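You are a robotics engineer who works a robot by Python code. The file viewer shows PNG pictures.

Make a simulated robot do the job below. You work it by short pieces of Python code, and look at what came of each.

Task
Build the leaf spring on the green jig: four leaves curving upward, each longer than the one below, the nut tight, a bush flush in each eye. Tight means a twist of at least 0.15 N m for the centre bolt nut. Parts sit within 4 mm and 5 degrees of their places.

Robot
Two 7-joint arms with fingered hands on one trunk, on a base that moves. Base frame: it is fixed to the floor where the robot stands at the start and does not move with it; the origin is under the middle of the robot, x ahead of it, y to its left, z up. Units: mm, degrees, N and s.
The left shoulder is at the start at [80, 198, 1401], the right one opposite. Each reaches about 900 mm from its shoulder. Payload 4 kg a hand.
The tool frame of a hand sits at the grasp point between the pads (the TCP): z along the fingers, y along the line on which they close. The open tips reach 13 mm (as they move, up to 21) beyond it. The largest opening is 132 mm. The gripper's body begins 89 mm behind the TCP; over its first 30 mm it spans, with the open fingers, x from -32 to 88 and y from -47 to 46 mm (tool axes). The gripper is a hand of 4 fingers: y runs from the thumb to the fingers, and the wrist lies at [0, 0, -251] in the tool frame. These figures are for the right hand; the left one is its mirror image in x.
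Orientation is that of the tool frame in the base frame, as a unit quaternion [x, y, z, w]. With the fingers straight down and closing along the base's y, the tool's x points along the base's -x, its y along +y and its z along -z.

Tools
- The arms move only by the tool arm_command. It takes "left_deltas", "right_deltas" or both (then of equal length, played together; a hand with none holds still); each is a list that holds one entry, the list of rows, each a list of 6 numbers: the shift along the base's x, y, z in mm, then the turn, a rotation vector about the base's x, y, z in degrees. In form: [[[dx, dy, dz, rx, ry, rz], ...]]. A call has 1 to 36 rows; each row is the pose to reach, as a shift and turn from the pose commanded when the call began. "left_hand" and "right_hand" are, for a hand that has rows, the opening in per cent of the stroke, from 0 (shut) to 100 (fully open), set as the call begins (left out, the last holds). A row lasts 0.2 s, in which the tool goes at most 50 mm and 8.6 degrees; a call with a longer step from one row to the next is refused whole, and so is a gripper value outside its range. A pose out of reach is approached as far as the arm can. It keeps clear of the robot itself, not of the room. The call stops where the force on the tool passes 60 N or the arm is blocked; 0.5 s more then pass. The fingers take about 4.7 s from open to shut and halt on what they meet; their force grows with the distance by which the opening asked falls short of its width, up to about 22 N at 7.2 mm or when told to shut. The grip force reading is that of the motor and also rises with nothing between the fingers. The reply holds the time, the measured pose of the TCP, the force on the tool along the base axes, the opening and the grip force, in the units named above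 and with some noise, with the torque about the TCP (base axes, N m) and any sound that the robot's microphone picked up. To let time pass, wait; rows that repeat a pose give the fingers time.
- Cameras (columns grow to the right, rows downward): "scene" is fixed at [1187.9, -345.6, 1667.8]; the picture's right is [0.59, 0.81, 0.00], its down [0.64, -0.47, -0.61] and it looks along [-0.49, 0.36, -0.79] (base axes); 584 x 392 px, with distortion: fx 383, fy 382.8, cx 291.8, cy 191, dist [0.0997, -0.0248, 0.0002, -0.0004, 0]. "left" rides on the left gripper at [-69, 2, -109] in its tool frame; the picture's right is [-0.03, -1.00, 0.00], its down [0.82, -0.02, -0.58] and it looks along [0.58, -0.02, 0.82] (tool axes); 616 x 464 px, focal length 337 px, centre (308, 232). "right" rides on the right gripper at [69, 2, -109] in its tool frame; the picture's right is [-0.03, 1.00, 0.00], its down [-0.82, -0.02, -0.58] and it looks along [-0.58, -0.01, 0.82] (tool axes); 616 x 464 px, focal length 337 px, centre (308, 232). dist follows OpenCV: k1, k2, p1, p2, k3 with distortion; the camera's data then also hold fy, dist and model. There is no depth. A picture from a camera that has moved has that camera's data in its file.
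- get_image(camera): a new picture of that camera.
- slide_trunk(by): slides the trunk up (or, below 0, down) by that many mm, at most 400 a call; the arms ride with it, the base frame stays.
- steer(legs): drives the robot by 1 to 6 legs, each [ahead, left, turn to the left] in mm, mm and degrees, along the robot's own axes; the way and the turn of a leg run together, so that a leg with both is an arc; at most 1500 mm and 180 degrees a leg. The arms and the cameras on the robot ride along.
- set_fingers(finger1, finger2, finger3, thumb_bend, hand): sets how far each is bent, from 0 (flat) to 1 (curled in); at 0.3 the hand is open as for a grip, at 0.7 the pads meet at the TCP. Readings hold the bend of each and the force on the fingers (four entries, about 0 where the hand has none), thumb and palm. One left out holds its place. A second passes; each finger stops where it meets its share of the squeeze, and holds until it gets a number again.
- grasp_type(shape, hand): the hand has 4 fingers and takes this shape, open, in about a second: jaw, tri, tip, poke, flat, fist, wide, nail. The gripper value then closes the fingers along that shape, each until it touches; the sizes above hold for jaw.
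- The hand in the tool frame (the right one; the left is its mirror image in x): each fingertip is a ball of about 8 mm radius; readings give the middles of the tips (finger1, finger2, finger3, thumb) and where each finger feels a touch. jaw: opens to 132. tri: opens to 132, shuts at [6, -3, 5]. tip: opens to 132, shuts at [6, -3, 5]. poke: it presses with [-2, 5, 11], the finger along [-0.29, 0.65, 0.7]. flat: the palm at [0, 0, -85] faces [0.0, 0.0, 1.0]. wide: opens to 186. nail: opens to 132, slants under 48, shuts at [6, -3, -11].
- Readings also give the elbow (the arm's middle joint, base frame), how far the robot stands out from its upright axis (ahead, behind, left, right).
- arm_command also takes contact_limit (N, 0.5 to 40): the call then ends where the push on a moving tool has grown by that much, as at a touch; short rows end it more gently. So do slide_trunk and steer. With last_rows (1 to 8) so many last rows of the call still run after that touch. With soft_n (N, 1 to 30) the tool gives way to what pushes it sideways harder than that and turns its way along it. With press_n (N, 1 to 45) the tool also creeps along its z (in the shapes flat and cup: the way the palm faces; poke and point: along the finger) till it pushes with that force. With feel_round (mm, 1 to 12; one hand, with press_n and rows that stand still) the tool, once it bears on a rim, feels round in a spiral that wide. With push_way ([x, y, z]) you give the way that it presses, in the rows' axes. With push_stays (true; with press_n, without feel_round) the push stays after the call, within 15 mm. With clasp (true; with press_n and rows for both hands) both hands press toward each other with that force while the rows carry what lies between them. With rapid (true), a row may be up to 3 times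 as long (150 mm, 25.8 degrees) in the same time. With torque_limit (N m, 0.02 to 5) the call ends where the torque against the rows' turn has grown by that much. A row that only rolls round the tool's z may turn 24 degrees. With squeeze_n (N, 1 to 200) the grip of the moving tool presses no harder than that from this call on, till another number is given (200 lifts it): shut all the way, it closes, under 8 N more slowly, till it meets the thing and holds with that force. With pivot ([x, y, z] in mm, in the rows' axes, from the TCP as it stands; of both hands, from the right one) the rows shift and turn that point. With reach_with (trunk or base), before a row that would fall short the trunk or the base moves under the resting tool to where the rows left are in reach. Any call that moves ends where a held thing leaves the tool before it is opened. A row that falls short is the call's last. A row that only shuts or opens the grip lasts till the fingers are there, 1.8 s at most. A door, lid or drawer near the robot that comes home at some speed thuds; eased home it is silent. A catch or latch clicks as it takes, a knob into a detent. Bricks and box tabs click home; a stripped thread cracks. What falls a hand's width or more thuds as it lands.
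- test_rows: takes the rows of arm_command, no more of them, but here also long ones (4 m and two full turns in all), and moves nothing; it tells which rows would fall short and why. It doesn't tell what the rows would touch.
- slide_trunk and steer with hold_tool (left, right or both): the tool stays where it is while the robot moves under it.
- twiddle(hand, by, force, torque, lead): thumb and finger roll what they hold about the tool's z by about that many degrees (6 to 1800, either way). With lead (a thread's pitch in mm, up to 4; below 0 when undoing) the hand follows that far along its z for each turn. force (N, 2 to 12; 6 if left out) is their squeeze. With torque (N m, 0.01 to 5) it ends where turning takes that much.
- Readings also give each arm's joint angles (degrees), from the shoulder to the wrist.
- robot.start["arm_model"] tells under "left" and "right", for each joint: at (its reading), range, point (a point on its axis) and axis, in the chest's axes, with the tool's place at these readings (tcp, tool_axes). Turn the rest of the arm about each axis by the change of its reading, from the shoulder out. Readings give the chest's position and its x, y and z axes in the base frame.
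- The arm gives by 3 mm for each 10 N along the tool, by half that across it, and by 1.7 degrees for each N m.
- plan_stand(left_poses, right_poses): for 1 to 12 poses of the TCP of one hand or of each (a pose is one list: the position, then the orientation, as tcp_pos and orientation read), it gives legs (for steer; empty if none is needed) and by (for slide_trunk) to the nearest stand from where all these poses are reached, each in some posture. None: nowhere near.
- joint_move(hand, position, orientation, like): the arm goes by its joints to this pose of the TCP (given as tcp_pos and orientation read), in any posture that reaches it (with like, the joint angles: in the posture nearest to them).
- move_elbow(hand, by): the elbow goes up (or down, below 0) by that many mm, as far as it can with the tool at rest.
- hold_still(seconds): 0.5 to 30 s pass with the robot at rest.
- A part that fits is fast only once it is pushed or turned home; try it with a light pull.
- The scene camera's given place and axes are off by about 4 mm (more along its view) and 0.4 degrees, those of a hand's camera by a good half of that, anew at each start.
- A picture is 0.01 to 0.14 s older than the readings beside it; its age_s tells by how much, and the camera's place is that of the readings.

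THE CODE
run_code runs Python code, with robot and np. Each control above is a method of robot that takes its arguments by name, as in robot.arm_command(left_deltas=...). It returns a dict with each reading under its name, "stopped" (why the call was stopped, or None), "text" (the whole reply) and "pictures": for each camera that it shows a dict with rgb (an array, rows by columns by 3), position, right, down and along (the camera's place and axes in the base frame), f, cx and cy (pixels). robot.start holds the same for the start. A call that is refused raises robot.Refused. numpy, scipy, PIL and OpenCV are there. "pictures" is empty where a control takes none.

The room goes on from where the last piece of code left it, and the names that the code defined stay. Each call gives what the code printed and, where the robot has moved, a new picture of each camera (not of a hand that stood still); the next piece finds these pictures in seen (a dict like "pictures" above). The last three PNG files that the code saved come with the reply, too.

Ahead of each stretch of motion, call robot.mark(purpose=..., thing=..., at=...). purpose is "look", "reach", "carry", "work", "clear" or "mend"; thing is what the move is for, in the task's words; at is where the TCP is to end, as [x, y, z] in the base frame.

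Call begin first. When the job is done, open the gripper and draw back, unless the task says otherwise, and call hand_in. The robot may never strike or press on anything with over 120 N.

Request:
begin()

```text
The code runs in /workdir/runs/start0.
time: 0.0
left_tcp_pos: [347.4, 173.4, 1058.7]
left_orientation: [0.0, 1.0, 0.0, 0.0]
left_ft_force: [0.1, 0.0, -0.4]
left_wrist_torque: [0.01, 0.01, 0.03]
left_width: 132.0
left_finger_force: 0.0
left_shape: jaw
left_bend: [0.3, 0.3, 0.3, 0.3]
left_finger forces: [0.0, 0.0, 0.0, 0.0, 0.0, 0.0]
left_fingertips: [[-18.1, 74.6, 5.7], [18.0, 73.7, 5.3], [17.9, -73.3, 4.8], [-17.3, -74.0, 4.7]]
left_joint angles: [-5.2, -59.9, 95.1, 82.5, 107.1, 162.5, -157.7]
left_elbow: [62.3, 200.2, 1204.0]
right_tcp_pos: [427.5, -167.9, 986.4]
right_orientation: [-0.001, 1.0, 0.0, -0.001]
right_ft_force: [-0.7, 0.0, 0.5]
right_wrist_torque: [-0.01, 0.01, 0.0]
right_width: 131.8
right_finger_force: 0.0
right_shape: jaw
right_bend: [0.3, 0.3, 0.3, 0.3]
right_finger forces: [0.1, 0.0, 0.0, 0.0, 0.1, 0.0]
right_fingertips: [[18.1, 73.5, 5.0], [-18.0, 74.4, 4.3], [-17.8, -74.0, 5.4], [18.5, -73.8, 5.0]]
right_joint angles: [-4.9, -24.3, 60.4, 80.7, 110.4, 158.9, 25.3]
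right_elbow: [138.6, -193.2, 1132.3]
trunk travel left (down, up): [-811.0, 29.0]
robot x, y, heading: [2.0, -5.1, -0.0]
stands out: [486.0, 275.0, 275.0, 275.0]
chest position: [2.9, 0.3, 1400.5]
chest axes: [[1.0, 0.0, -0.0011], [0.0, 1.0, 0.0], [0.0011, 0.0, 1.0]]
at 0 s; pictures: scene, right, left
```

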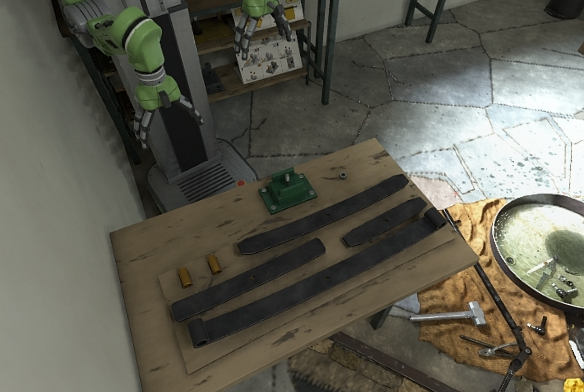

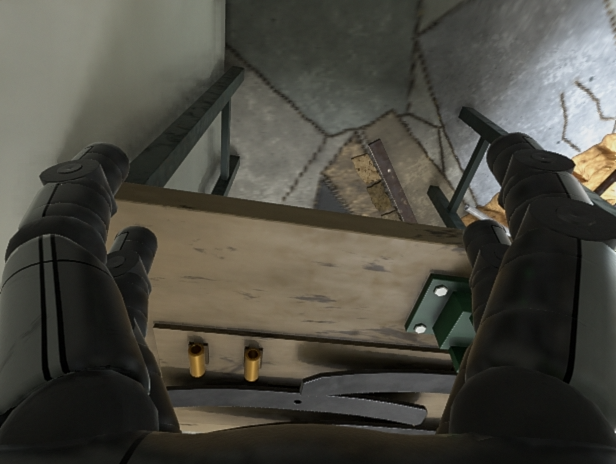

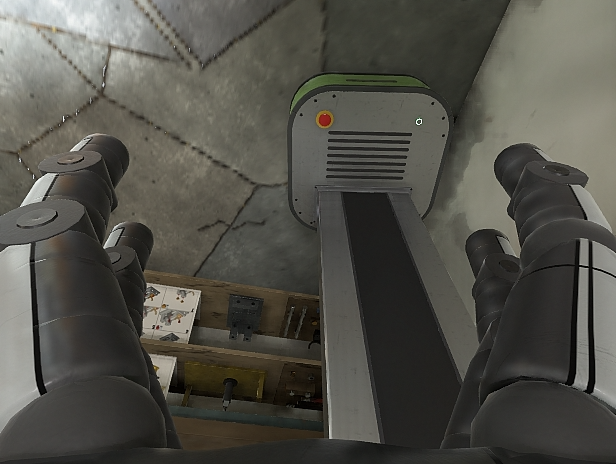

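```python
from PIL import Image
import cv2, json
print(robot.start.keys())
for k,v in robot.start['pictures'].items():
    print(k,{a:(b if a!='rgb' else b.shape) for a,b in v.items()})
print(robot.start['arm_model'])
def save(rgb,name,box=None,s=1):
    im=Image.fromarray(np.asarray(rgb).astype(np.uint8))
    if box: im=im.crop(box)
    im=im.resize((int(im.width*s),int(im.height*s)),Image.BICUBIC)
    im.save(name)
P0=robot.start['pictures']
save(P0['scene']['rgb'],'a.png',(130,130,490,392),4)
save(P0['right']['rgb'],'b.png',(130,240,500,464),4)
print([m for m in dir(robot) if not m.startswith('_')])
```

```text
dict_keys(['stopped', 'text', 'time', 'left_tcp_pos', 'left_orientation', 'left_ft_force', 'left_wrist_torque', 'left_width', 'left_finger_force', 'left_shape', 'left_bend', 'left_finger forces', 'left_fingertips', 'left_joint angles', 'left_elbow', 'right_tcp_pos', 'right_orientation', 'right_ft_force', 'right_wrist_torque', 'right_width', 'right_finger_force', 'right_shape', 'right_bend', 'right_finger forces', 'right_fingertips', 'right_joint angles', 'right_elbow', 'trunk travel left (down, up)', 'robot x, y, heading', 'stands out', 'chest position', 'chest axes', 'pictures', 'arm_model'])
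scene {'position': array([1187.9, -345.6, 1667.8]), 'right': array([0.589 , 0.8081, 0.    ]), 'down': array([ 0.6417, -0.4677, -0.6078]), 'along': array([-0.4912,  0.358 , -0.7941]), 'f': 383.0, 'cx': 291.8, 'cy': 191.0, 'fy': 382.8, 'dist': array([ 0.0997, -0.0248,  0.0002, -0.0004,  0.    ]), 'model': 'radial', 'age_s': 0.135, 'rgb': (392, 584, 3)}
right {'position': array([ 360.2, -165.5, 1095.9]), 'right': array([0.025 , 0.9997, 0.0011]), 'down': array([ 0.8165, -0.0211,  0.577 ]), 'along': array([ 0.5768, -0.0134, -0.8168]), 'f': 337.2, 'cx': 308.0, 'cy': 232.0, 'age_s': 0.125, 'rgb': (464, 616, 3)}
left {'position': array([ 417.8,  174.9, 1168.7]), 'right': array([ 2.640e-02, -9.997e-01,  5.000e-04]), 'down': array([-0.8151, -0.0212,  0.5789]), 'along': array([-0.5786, -0.0157, -0.8154]), 'f': 337.2, 'cx': 308.0, 'cy': 232.0, 'age_s': 0.136, 'rgb': (464, 616, 3)}
{'left': {'at': [-5.2, -59.91, 95.11, 82.52, 107.13, 162.5, -157.67], 'range': [[-107.0, 107.0], [-66.0, 124.0], [-26.0, 95.0], [2.0, 147.0], [-164.0, 164.0], [-164.0, 164.0], [-172.0, 172.0]], 'point': [[78.3, 197.5, 100.3], [78.4, 197.5, 0.2], [-66.2, 210.7, -84.1], [59.7, 199.2, -200.4], [162.4, 189.9, -186.8], [345.2, 173.3, -90.1], [345.3, 173.2, -160.1]], 'axis': [[-0.0011, 0.0, 1.0], [-0.0906, -0.9959, -0.0001], [-0.0906, -0.9959, -0.0001], [-0.0906, -0.9959, -0.0001], [-0.881, 0.0802, -0.4662], [-0.8018, 0.3289, 0.4989], [-0.0014, 0.0003, 1.0]], 'slides': [False, False, False, False, False, False, False], 'tcp': [345.6, 173.2, -341.4], 'tool_axes': [[-1.0, -0.0003, -0.0014], [-0.0003, 1.0, -0.0003], [0.0014, -0.0003, -1.0]]}, 'right': {'at': [-4.88, -24.35, 60.39, 80.67, 110.43, 158.9, 25.31], 'range': [[-107.0, 107.0], [-66.0, 124.0], [-26.0, 95.0], [2.0, 147.0], [-164.0, 164.0], [-164.0, 164.0],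 [-172.0, 172.0]], 'point': [[78.3, -197.6, 100.3], [78.4, -197.6, 0.2], [9.6, -203.4, -152.9], [137.2, -192.6, -267.3], [240.3, -183.8, -255.5], [424.8, -168.0, -162.0], [424.9, -168.0, -232.0]], 'axis': [[0.0011, 0.0, -1.0], [0.085, -0.9964, 0.0001], [0.085, -0.9964, 0.0001], [0.085, -0.9964, 0.0001], [0.8895, 0.076, 0.4505], [0.7835, 0.3702, -0.4991], [0.0012, 0.0002, -1.0]], 'slides': [False, False, False, False, False, False, False], 'tcp': [425.1, -168.0, -413.4], 'tool_axes': [[-1.0, 0.0001, -0.0012], [0.0001, 1.0, 0.0002], [0.0012, 0.0002, -1.0]]}}
['Refused', 'start']
at 0 s; pictures: a.png, b.png
```

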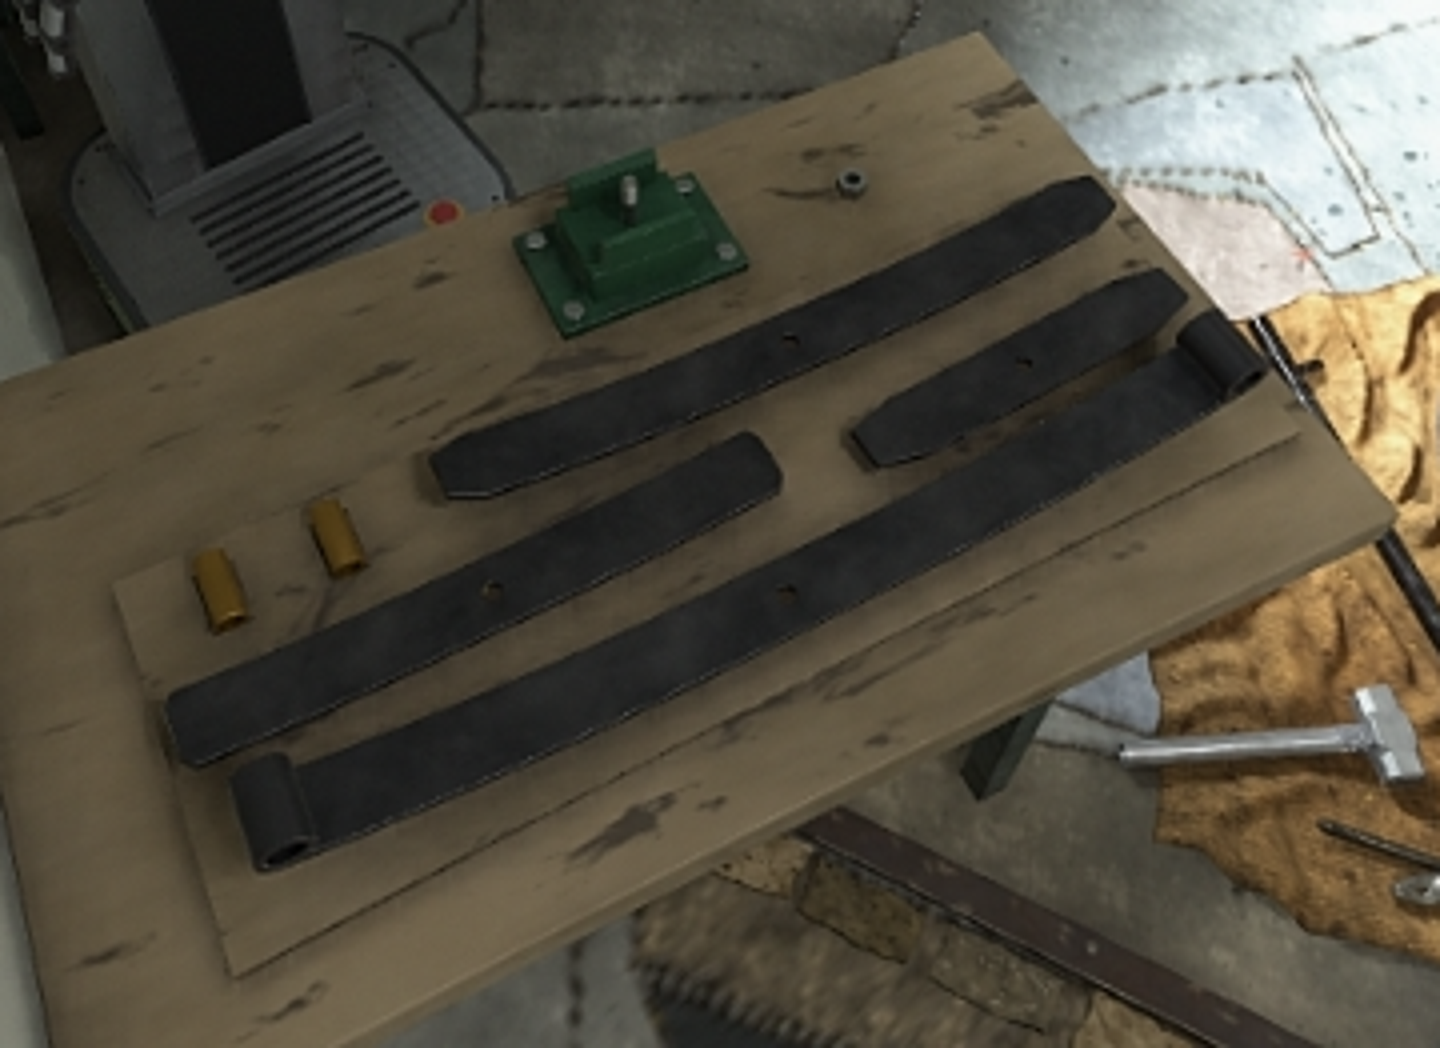

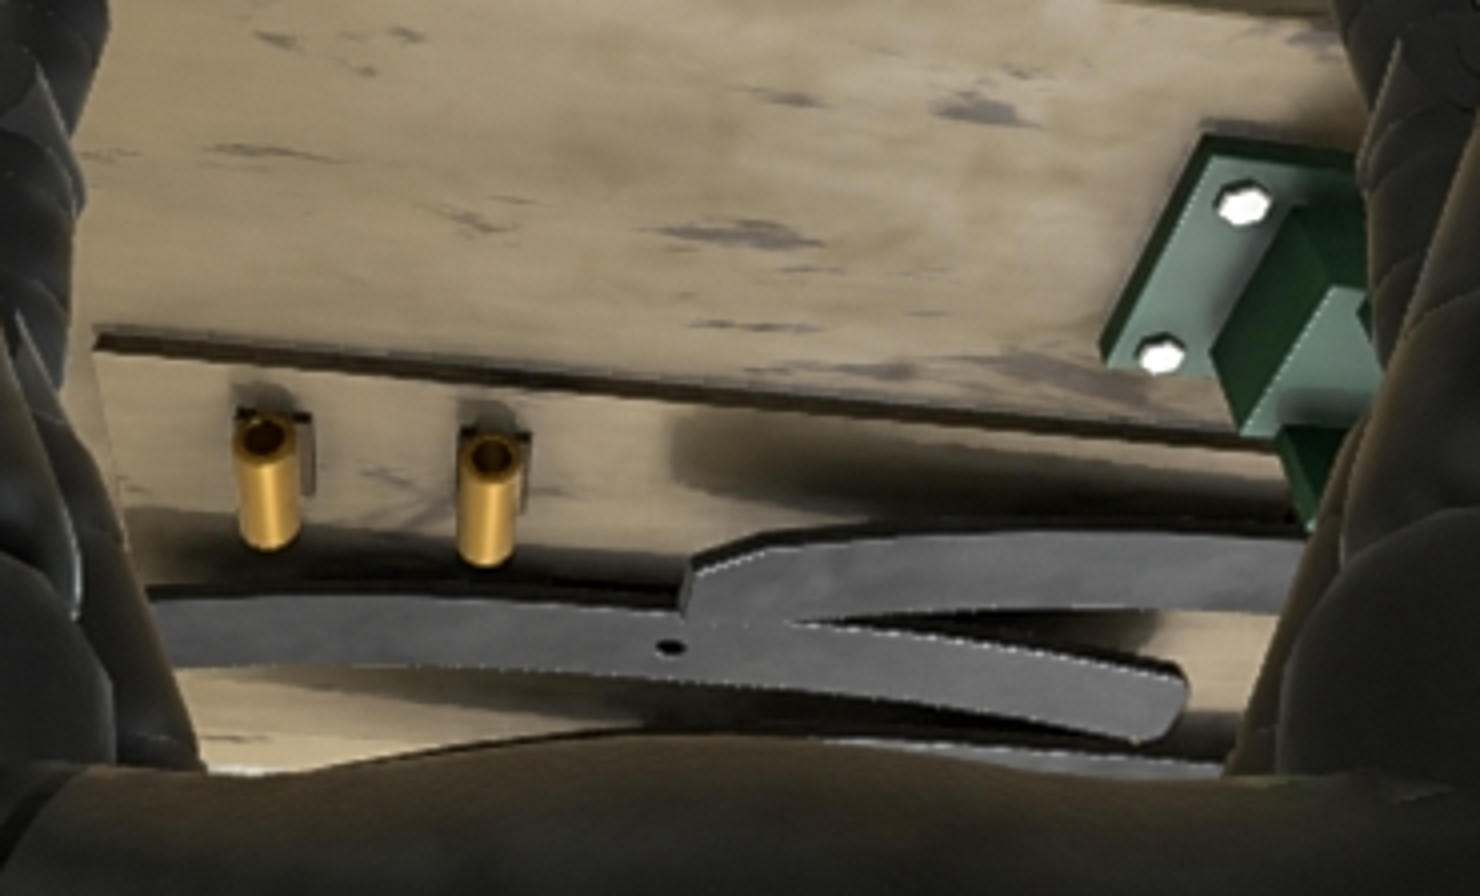

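```python
from scipy.spatial.transform import Rotation as R
def ray(c,u,v):
    fy=c.get('fy',c['f'])
    if 'dist' in c and c['dist'] is not None:
        K=np.array([[c['f'],0,c['cx']],[0,fy,c['cy']],[0,0,1]])
        x,y=cv2.undistortPoints(np.array([[[u,v]]],float),K,np.array(c['dist'],float))[0,0]
    else:
        x=(u-c['cx'])/c['f'];y=(v-c['cy'])/fy
    d=np.array(c['along'])+x*np.array(c['right'])+y*np.array(c['down'])
    return np.array(c['position'],float),d/np.linalg.norm(d)
def proj(c,p):
    p=np.atleast_2d(np.array(p,float))-c['position']
    z=p@c['along'];x=p@c['right']/z;y=p@c['down']/z
    if 'dist' in c and c['dist'] is not None:
        k1,k2,p1,p2,k3=c['dist'];r2=x*x+y*y
        g=1+k1*r2+k2*r2**2+k3*r2**3
        x,y=x*g+2*p1*x*y+p2*(r2+2*x*x),y*g+p1*(r2+2*y*y)+2*p2*x*y
    return np.stack([c['cx']+c['f']*x,c['cy']+c.get('fy',c['f'])*y],-1)
def onz(c,u,v,z):
    o,d=ray(c,u,v);return o+d*(z-o[2])/d[2]
def tri(obs):
    A=np.zeros((3,3));b=np.zeros(3);rs=[]
    for c,u,v in obs:
        o,d=ray(c,u,v);M=np.eye(3)-np.outer(d,d);A+=M;b+=M@o;rs.append((o,M))
    p=np.linalg.solve(A,b)
    return p,[round(float(np.linalg.norm(M@(p-o))),1) for o,M in rs]
def pic(cam,n=1):
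    ims=[]
    for i in range(n):
        r=robot.get_image(camera=cam);c=r['pictures'][cam];ims.append(c['rgb'].astype(float))
    c=dict(c);c['rgb']=np.mean(ims,0);return c
def zoom(c,name,box,s,gamma=1.0,pts=None,grid=0):
    rgb=np.asarray(c['rgb'],float)
    rgb=255*(rgb/255)**gamma
    im=Image.fromarray(rgb.clip(0,255).astype(np.uint8)).crop(box)
    im=np.array(im.resize((int(im.width*s),int(im.height*s)),Image.BICUBIC))
    if grid:
        for u in range((box[0]//grid+1)*grid,box[2],grid):
            x=int((u+.5-box[0])*s);cv2.line(im,(x,0),(x,12),(255,255,0),1);cv2.putText(im,str(u),(x+2,24),0,0.4,(255,255,0),1)
            for v in range((box[1]//grid+1)*grid,box[3],grid):
                cv2.circle(im,(x,int((v+.5-box[1])*s)),1,(255,255,0),-1)
        for v in range((box[1]//grid+1)*grid,box[3],grid):
            y=int((v+.5-box[1])*s);cv2.line(im,(0,y),(12,y),(255,255,0),1);cv2.putText(im,str(v),(14,y+4),0,0.4,(255,255,0),1)
    if pts is not None:
        for u,v in pts:
            cv2.circle(im,(int((u+.5-box[0])*s),int((v+.5-box[1])*s)),2,(255,0,0),-1)
    Image.fromarray(im).save(name)
np.set_printoptions(precision=1,suppress=True,linewidth=150)
S0=pic('scene',8);R0=pic('right',4)
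zoom(S0,'a.png',(250,160,360,220),12,0.7,grid=10)
zoom(R0,'b.png',(390,260,490,390),9,0.7,grid=10)
zoom(S0,'c.png',(160,230,280,360),9,0.6,grid=10)
```

```text
at 0 s; pictures: a.png, b.png, c.png
```

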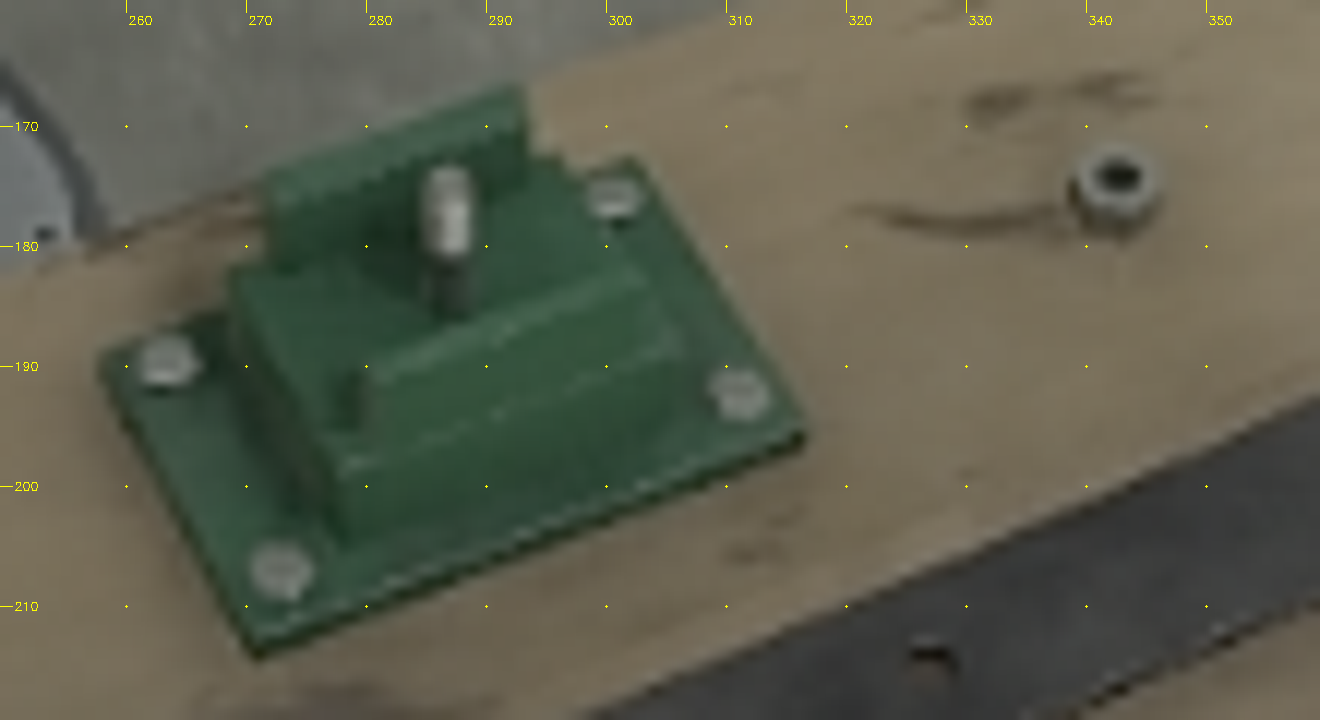

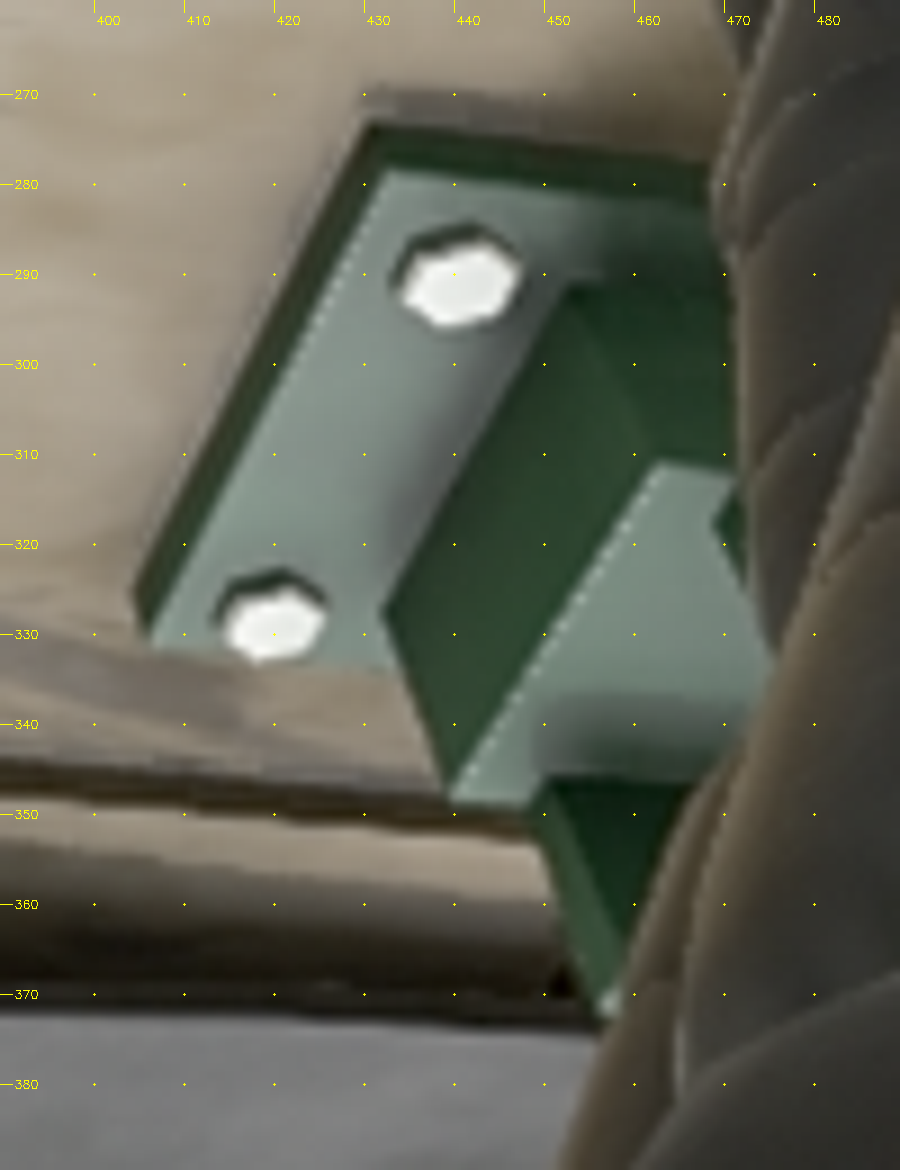

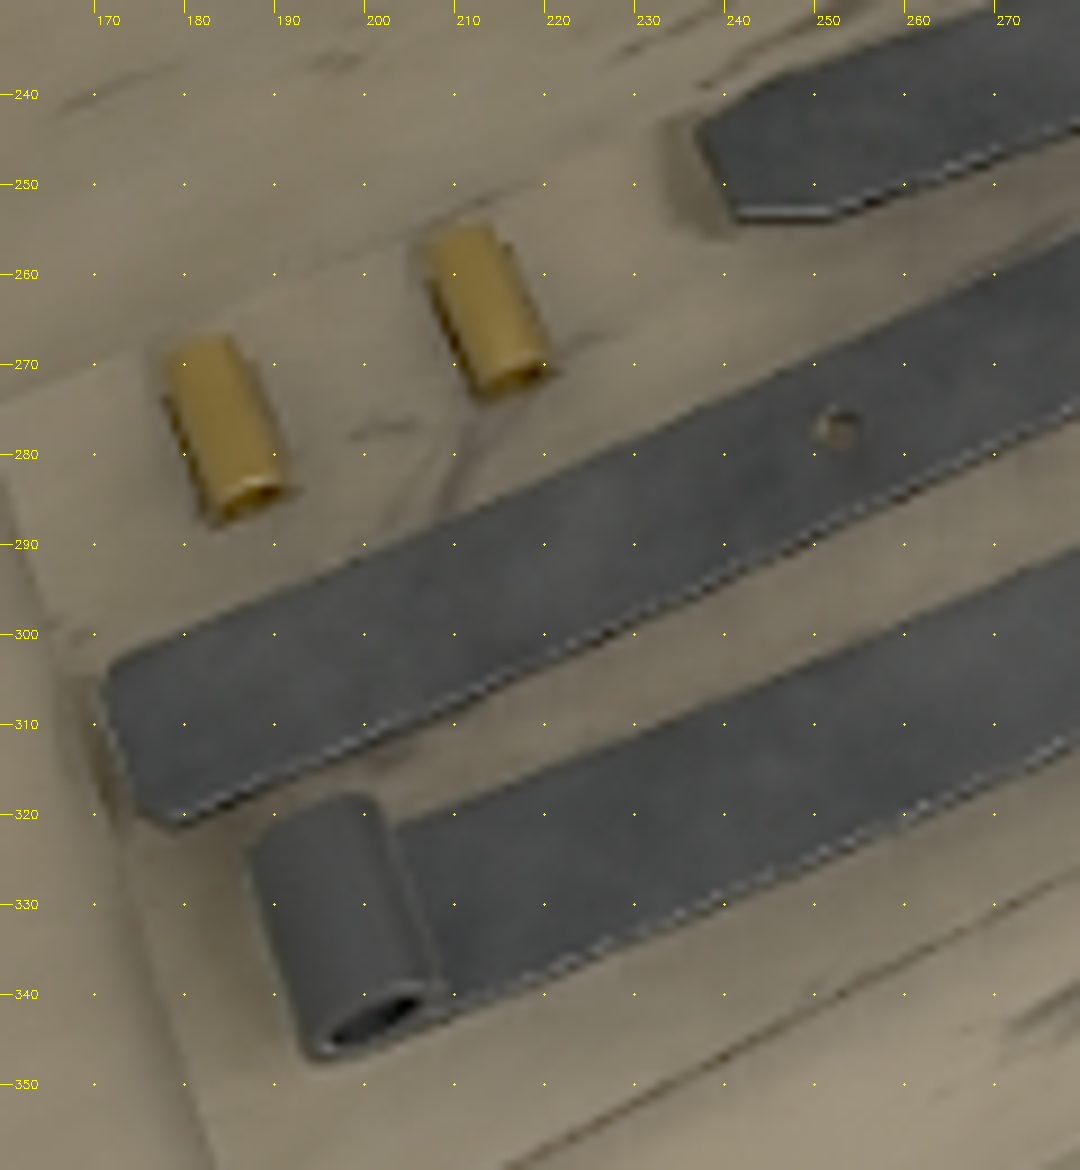

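```python
zoom(R0,'a.png',(150,310,310,430),8,0.7,grid=10)
zoom(R0,'b.png',(290,340,460,440),8,0.7,grid=10)
zoom(S0,'c.png',(310,165,460,290),9,0.6,grid=10)
print(tri([(S0,263.4,189.3),(R0,440.7,291)]))
print(tri([(S0,273,206.8),(R0,420,328.7)]))
print(tri([(S0,257.8,189.2),(R0,432.3,278.2)]))
print(tri([(S0,270.8,213.3),(R0,406,331.5)]))
print('hole2',tri([(S0,252.7,277),(R0,297.3,401.5)]))
print('block',tri([(S0,268.5,182),(R0,462.5,311)]),tri([(S0,277.5,198.5),(R0,439.5,348.3)]))
print('cheek',tri([(S0,280,191.5),(R0,456,372.5)]))
```

```text
(array([623.6, -30.1, 837.5]), [0.5, 0.5])
(array([686.7, -41.5, 836.3]), [0.6, 0.6])
(array([610.2, -40. , 831.6]), [0.7, 0.7])
(array([697.5, -55.7, 831.4]), [1.0, 1.0])
hole2 (array([ 827.7, -192.9,  846. ]), [1.0, 1.0])
block (array([627.7, -14.9, 862.1]), [0.3, 0.3]) (array([687.7, -26.7, 862.8]), [0.5, 0.5])
cheek (array([690.1, -18.9, 890.6]), [1.5, 1.5])
at 0 s; pictures: a.png, b.png, c.png
```

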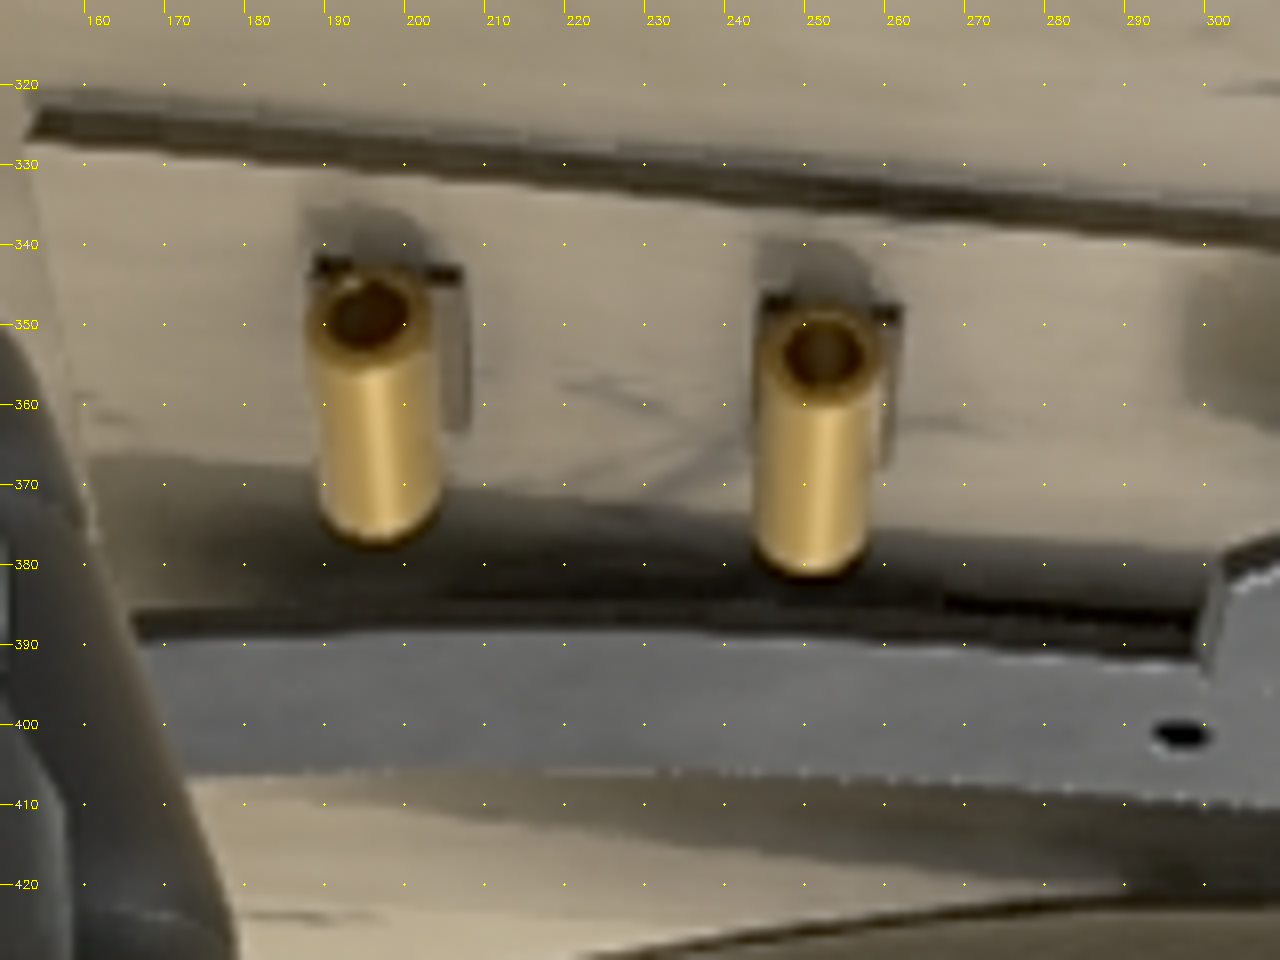

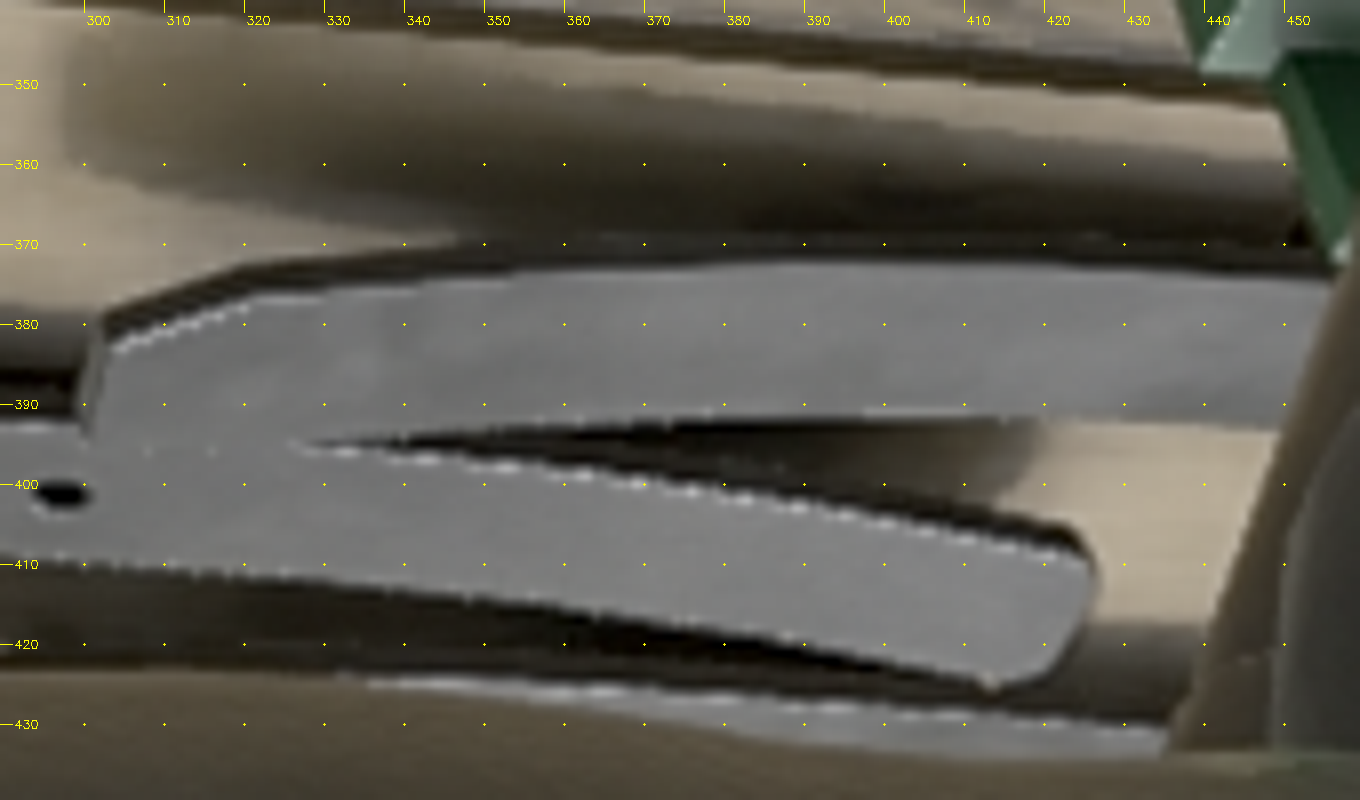

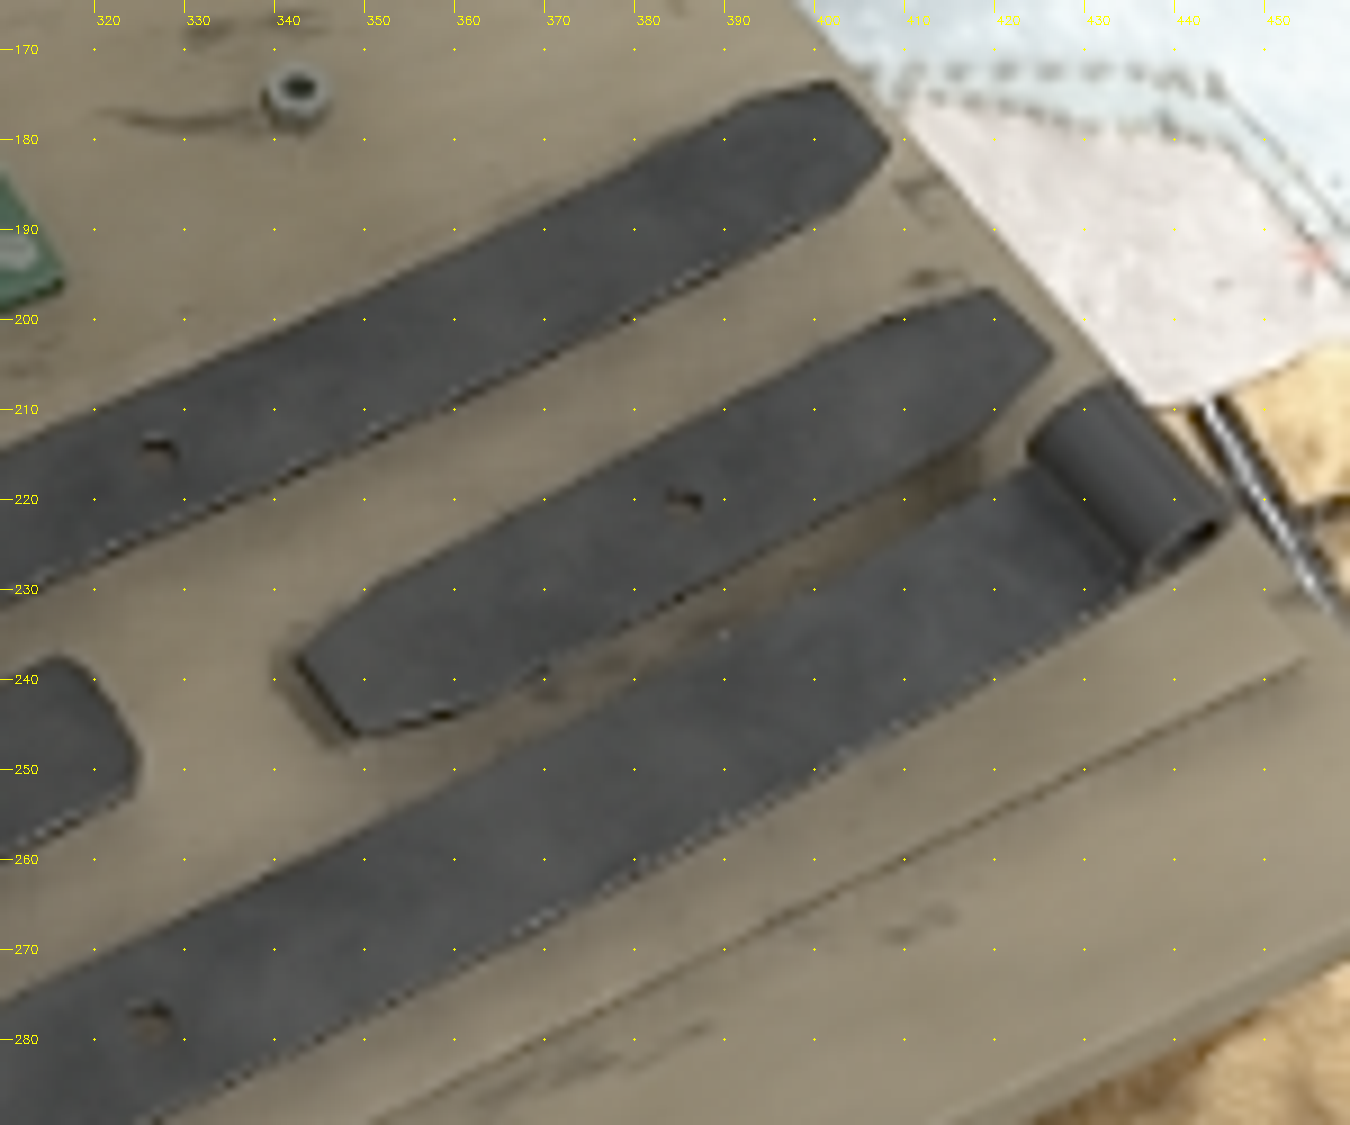

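```python
print('board corner',tri([(S0,158.3,276),(R0,152.8,326.6)]))
print('leaf3 end a',tri([(S0,237,243.5),(R0,303.3,383.3)]),'shoulder',tri([(S0,245.5,238.3),(R0,320.5,377)]))
print('bush1 near end top',tri([(S0,181.5,267.5),(R0,195.3,355)]),'far',tri([(S0,186.5,283),(R0,196.5,377)]))
print('bush2 near end top',tri([(S0,210.5,255),(R0,252.3,360)]),'far',tri([(S0,216,269.8),(R0,251,381)]))
print('leaf2 end',tri([(S0,315.5,237.5),(R0,423,408)]),tri([(S0,324,253),(R0,414,425)]))
zl=846
H={'L1':(385.6,220.5),'L2':(252.7,277),'L3':(327.2,214.9),'L4':(326.4,278)}
for k,(u,v) in H.items(): print(k,onz(S0,u,v,zl))
for u,v in [(263.4,189.3),(273,206.8),(300.7,175.9),(311.2,192.3)]: print('screw',onz(S0,u,v,837))
print('nut',onz(S0,342.7,174.3,838))
for z in (900,905,910,915,920): print('bolt top',onz(S0,286.8,175,z))
print('table corners',[onz(S0,u,v,826) for u,v in [(374.5,138),(478.5,260),(110,232)]])
print('table edge R',[onz(R0,u,v,826) for u,v in [(130,203),(440,240)]])
# rectified view
def rect(c,z,x0,x1,y0,y1,s=1.5):
    xs=np.arange(x1,x0,-1/s);ys=np.arange(y1,y0,-1/s)
    X,Y=np.meshgrid(xs,ys,indexing='ij')
    uv=proj(c,np.stack([X.ravel(),Y.ravel(),np.full(X.size,z)],1)).reshape(*X.shape,2).astype(np.float32)
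    im=cv2.remap((255*(np.asarray(c['rgb'],np.float32)/255)**0.7),uv[...,0],uv[...,1],cv2.INTER_CUBIC).clip(0,255).astype(np.uint8)
    g=50 if s<4 else 10
    for x in range(int(np.ceil(x0/g)*g),x1,g):
        cv2.putText(im,str(x),(2,int((x1-x)*s)+4),0,0.4,(255,255,0),1)
        for y in range(int(np.ceil(y0/g)*g),y1,g):
            cv2.circle(im,(int((y1-y)*s),int((x1-x)*s)),1,(255,255,0),-1)
    for y in range(int(np.ceil(y0/g)*g),y1,g): cv2.putText(im,str(y),(int((y1-y)*s)-10,12),0,0.4,(255,255,0),1)
    return im
Image.fromarray(rect(S0,846,520,1100,-520,420,1.6)).save('a.png')
```

```text
board corner (array([ 686.6, -363.8,  826.5]), [1.2, 1.2])
leaf3 end a (array([ 743.8, -181.5,  868.7]), [1.0, 1.0]) shoulder (array([ 740.6, -158.6,  863.2]), [0.9, 0.9])
bush1 near end top (array([ 712.2, -311.8,  849.3]), [1.9, 1.9]) far (array([ 754.8, -319.4,  851.6]), [2.2, 2.2])
bush2 near end top (array([ 723.1, -243.6,  849.8]), [1.4, 1.4]) far (array([ 765.4, -251. ,  851.6]), [2.3, 2.3])
leaf2 end (array([834.6, -16.7, 854.4]), [0.3, 0.3]) (array([879.5, -24.7, 855.3]), [1.8, 1.8])
L1 [895.9 161.7 846. ]
L2 [ 827.6 -193.9  846. ]
L3 [796.   52.9 846. ]
L4 [929.1 -58.9 846. ]
screw [623.4 -30.5 837. ]
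screw [687.3 -42.3 837. ]
screw [645.5  80.8 837. ]
screw [708.7  69.  837. ]
nut [711.2 179.3 838. ]
bolt top [662.8  21.  900. ]
bolt top [666.2  18.6 905. ]
bolt top [669.7  16.2 910. ]
bolt top [673.1  13.8 915. ]
bolt top [676.5  11.4 920. ]
table corners [array([651. , 360.4, 826. ]), array([1096.6,  271.5,  826. ]), array([ 503.4, -410.7,  826. ])]
table edge R [array([ 513.8, -333.4,  826. ]), array([564. , -38.6, 826. ])]
at 0 s; pictures: a.png
```

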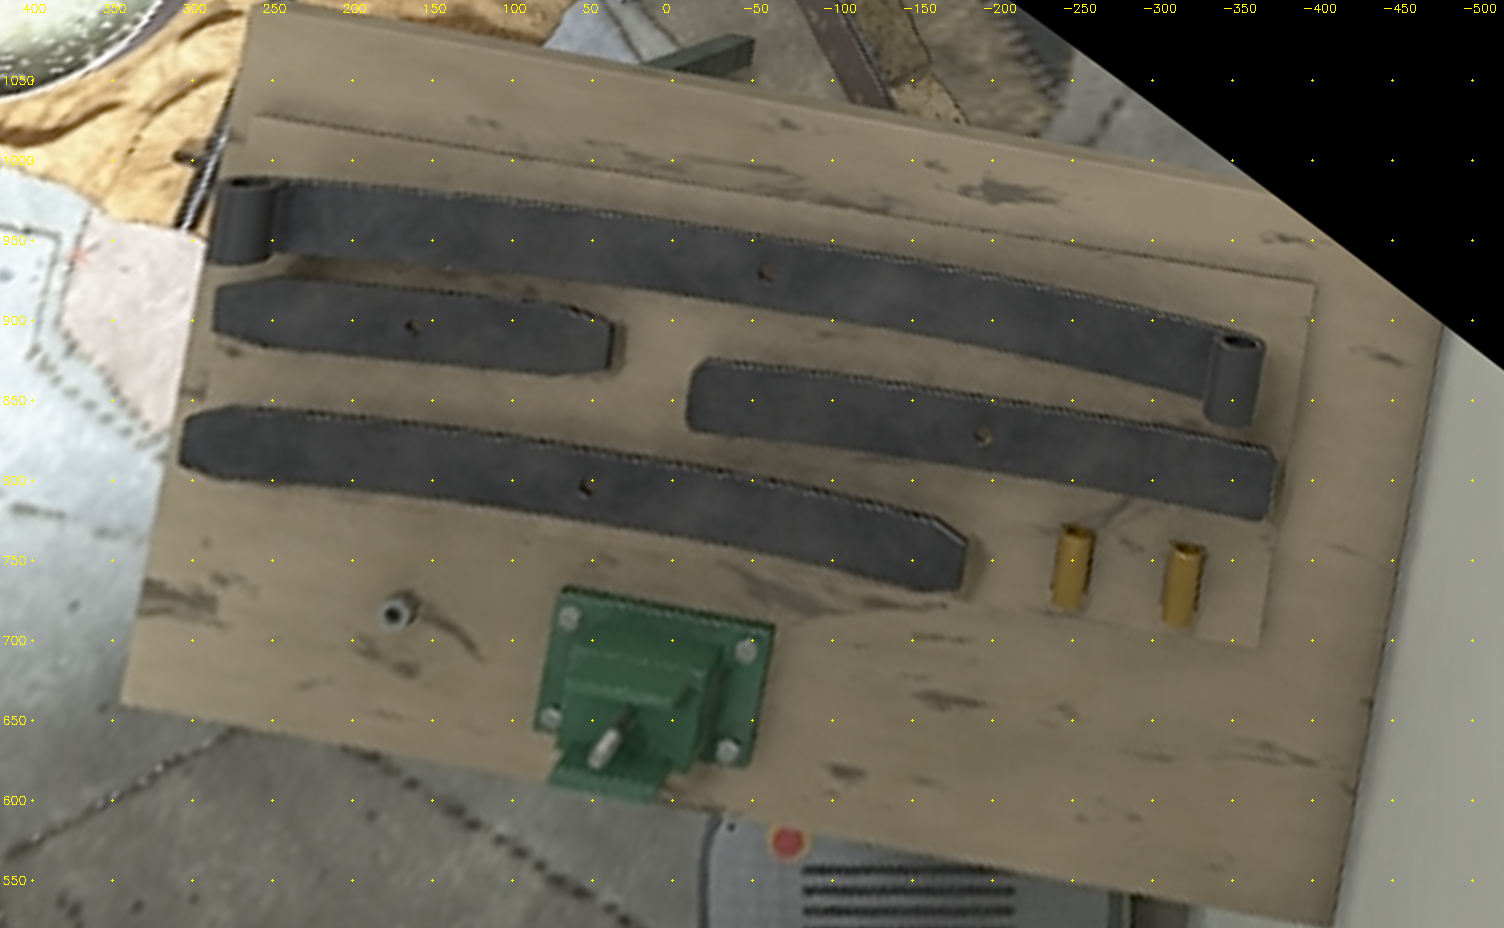

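```python
L0=pic('left',2)
print('wall',[onz(L0,u,v,0) for u,v in [(510,0),(456,117)]],[onz(R0,u,v,0) for u,v in [(226,2),(225,45)]])
print('legs',[onz(R0,u,v,0) for u,v in [(238,68),(463,108),(236,156),(432,187)]])
th=np.radians(-10.7)
A=np.array([np.cos(th),np.sin(th),0]);Lv=np.array([-np.sin(th),np.cos(th),0]);Z=np.array([0,0,1.])
J=np.array([666.2,19.2,0])
def T(a,l,z): return J+a*A+l*Lv+z*Z
def toT(p): p=np.array(p,float)-J; return np.array([p@A,p@Lv,p[2]])
Rdown=R.from_quat([0,1,0,0])
def ori(yaw): return R.from_euler('z',yaw,degrees=True)*Rdown
def pose(p,r): return [float(x) for x in p]+[float(x) for x in r.as_quat()]
o=ori(79.3)
lp=[pose(T(200,258,845),o),pose(T(198,-100,845),o),pose(T(273,60,845),o),pose(T(0,75,870),o),pose(T(0,75,960),o),pose(T(14,166,830),o),pose(T(-50,300,930),o)]
rp=[pose(T(200,108,845),o),pose(T(198,-260,845),o),pose(T(273,-120,845),o),pose(T(0,-75,870),o),pose(T(0,-75,960),o),pose(T(128,-317,840),ori(-10.7)),pose(T(-50,-300,930),ori(-10.7))]
r=robot.plan_stand(left_poses=lp,right_poses=rp);print(r['text'])
```

```text
wall [array([ 415.9, -403. ,    0. ]), array([  84.2, -341.3,    0. ])] [array([ 372.7, -384.7,    0. ]), array([ 473.8, -404.3,    0. ])]
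legs [array([ 534.4, -375.8,    0. ]), array([667.1, 318.1,   0. ]), array([ 808.5, -422.5,    0. ]), array([945.4, 272.5,   0. ])]
legs: [[375.0, 75.0, 0.0], [0.0, 0.0, -15.0]]
by: 0.0
at 0 s; pictures: scene
```

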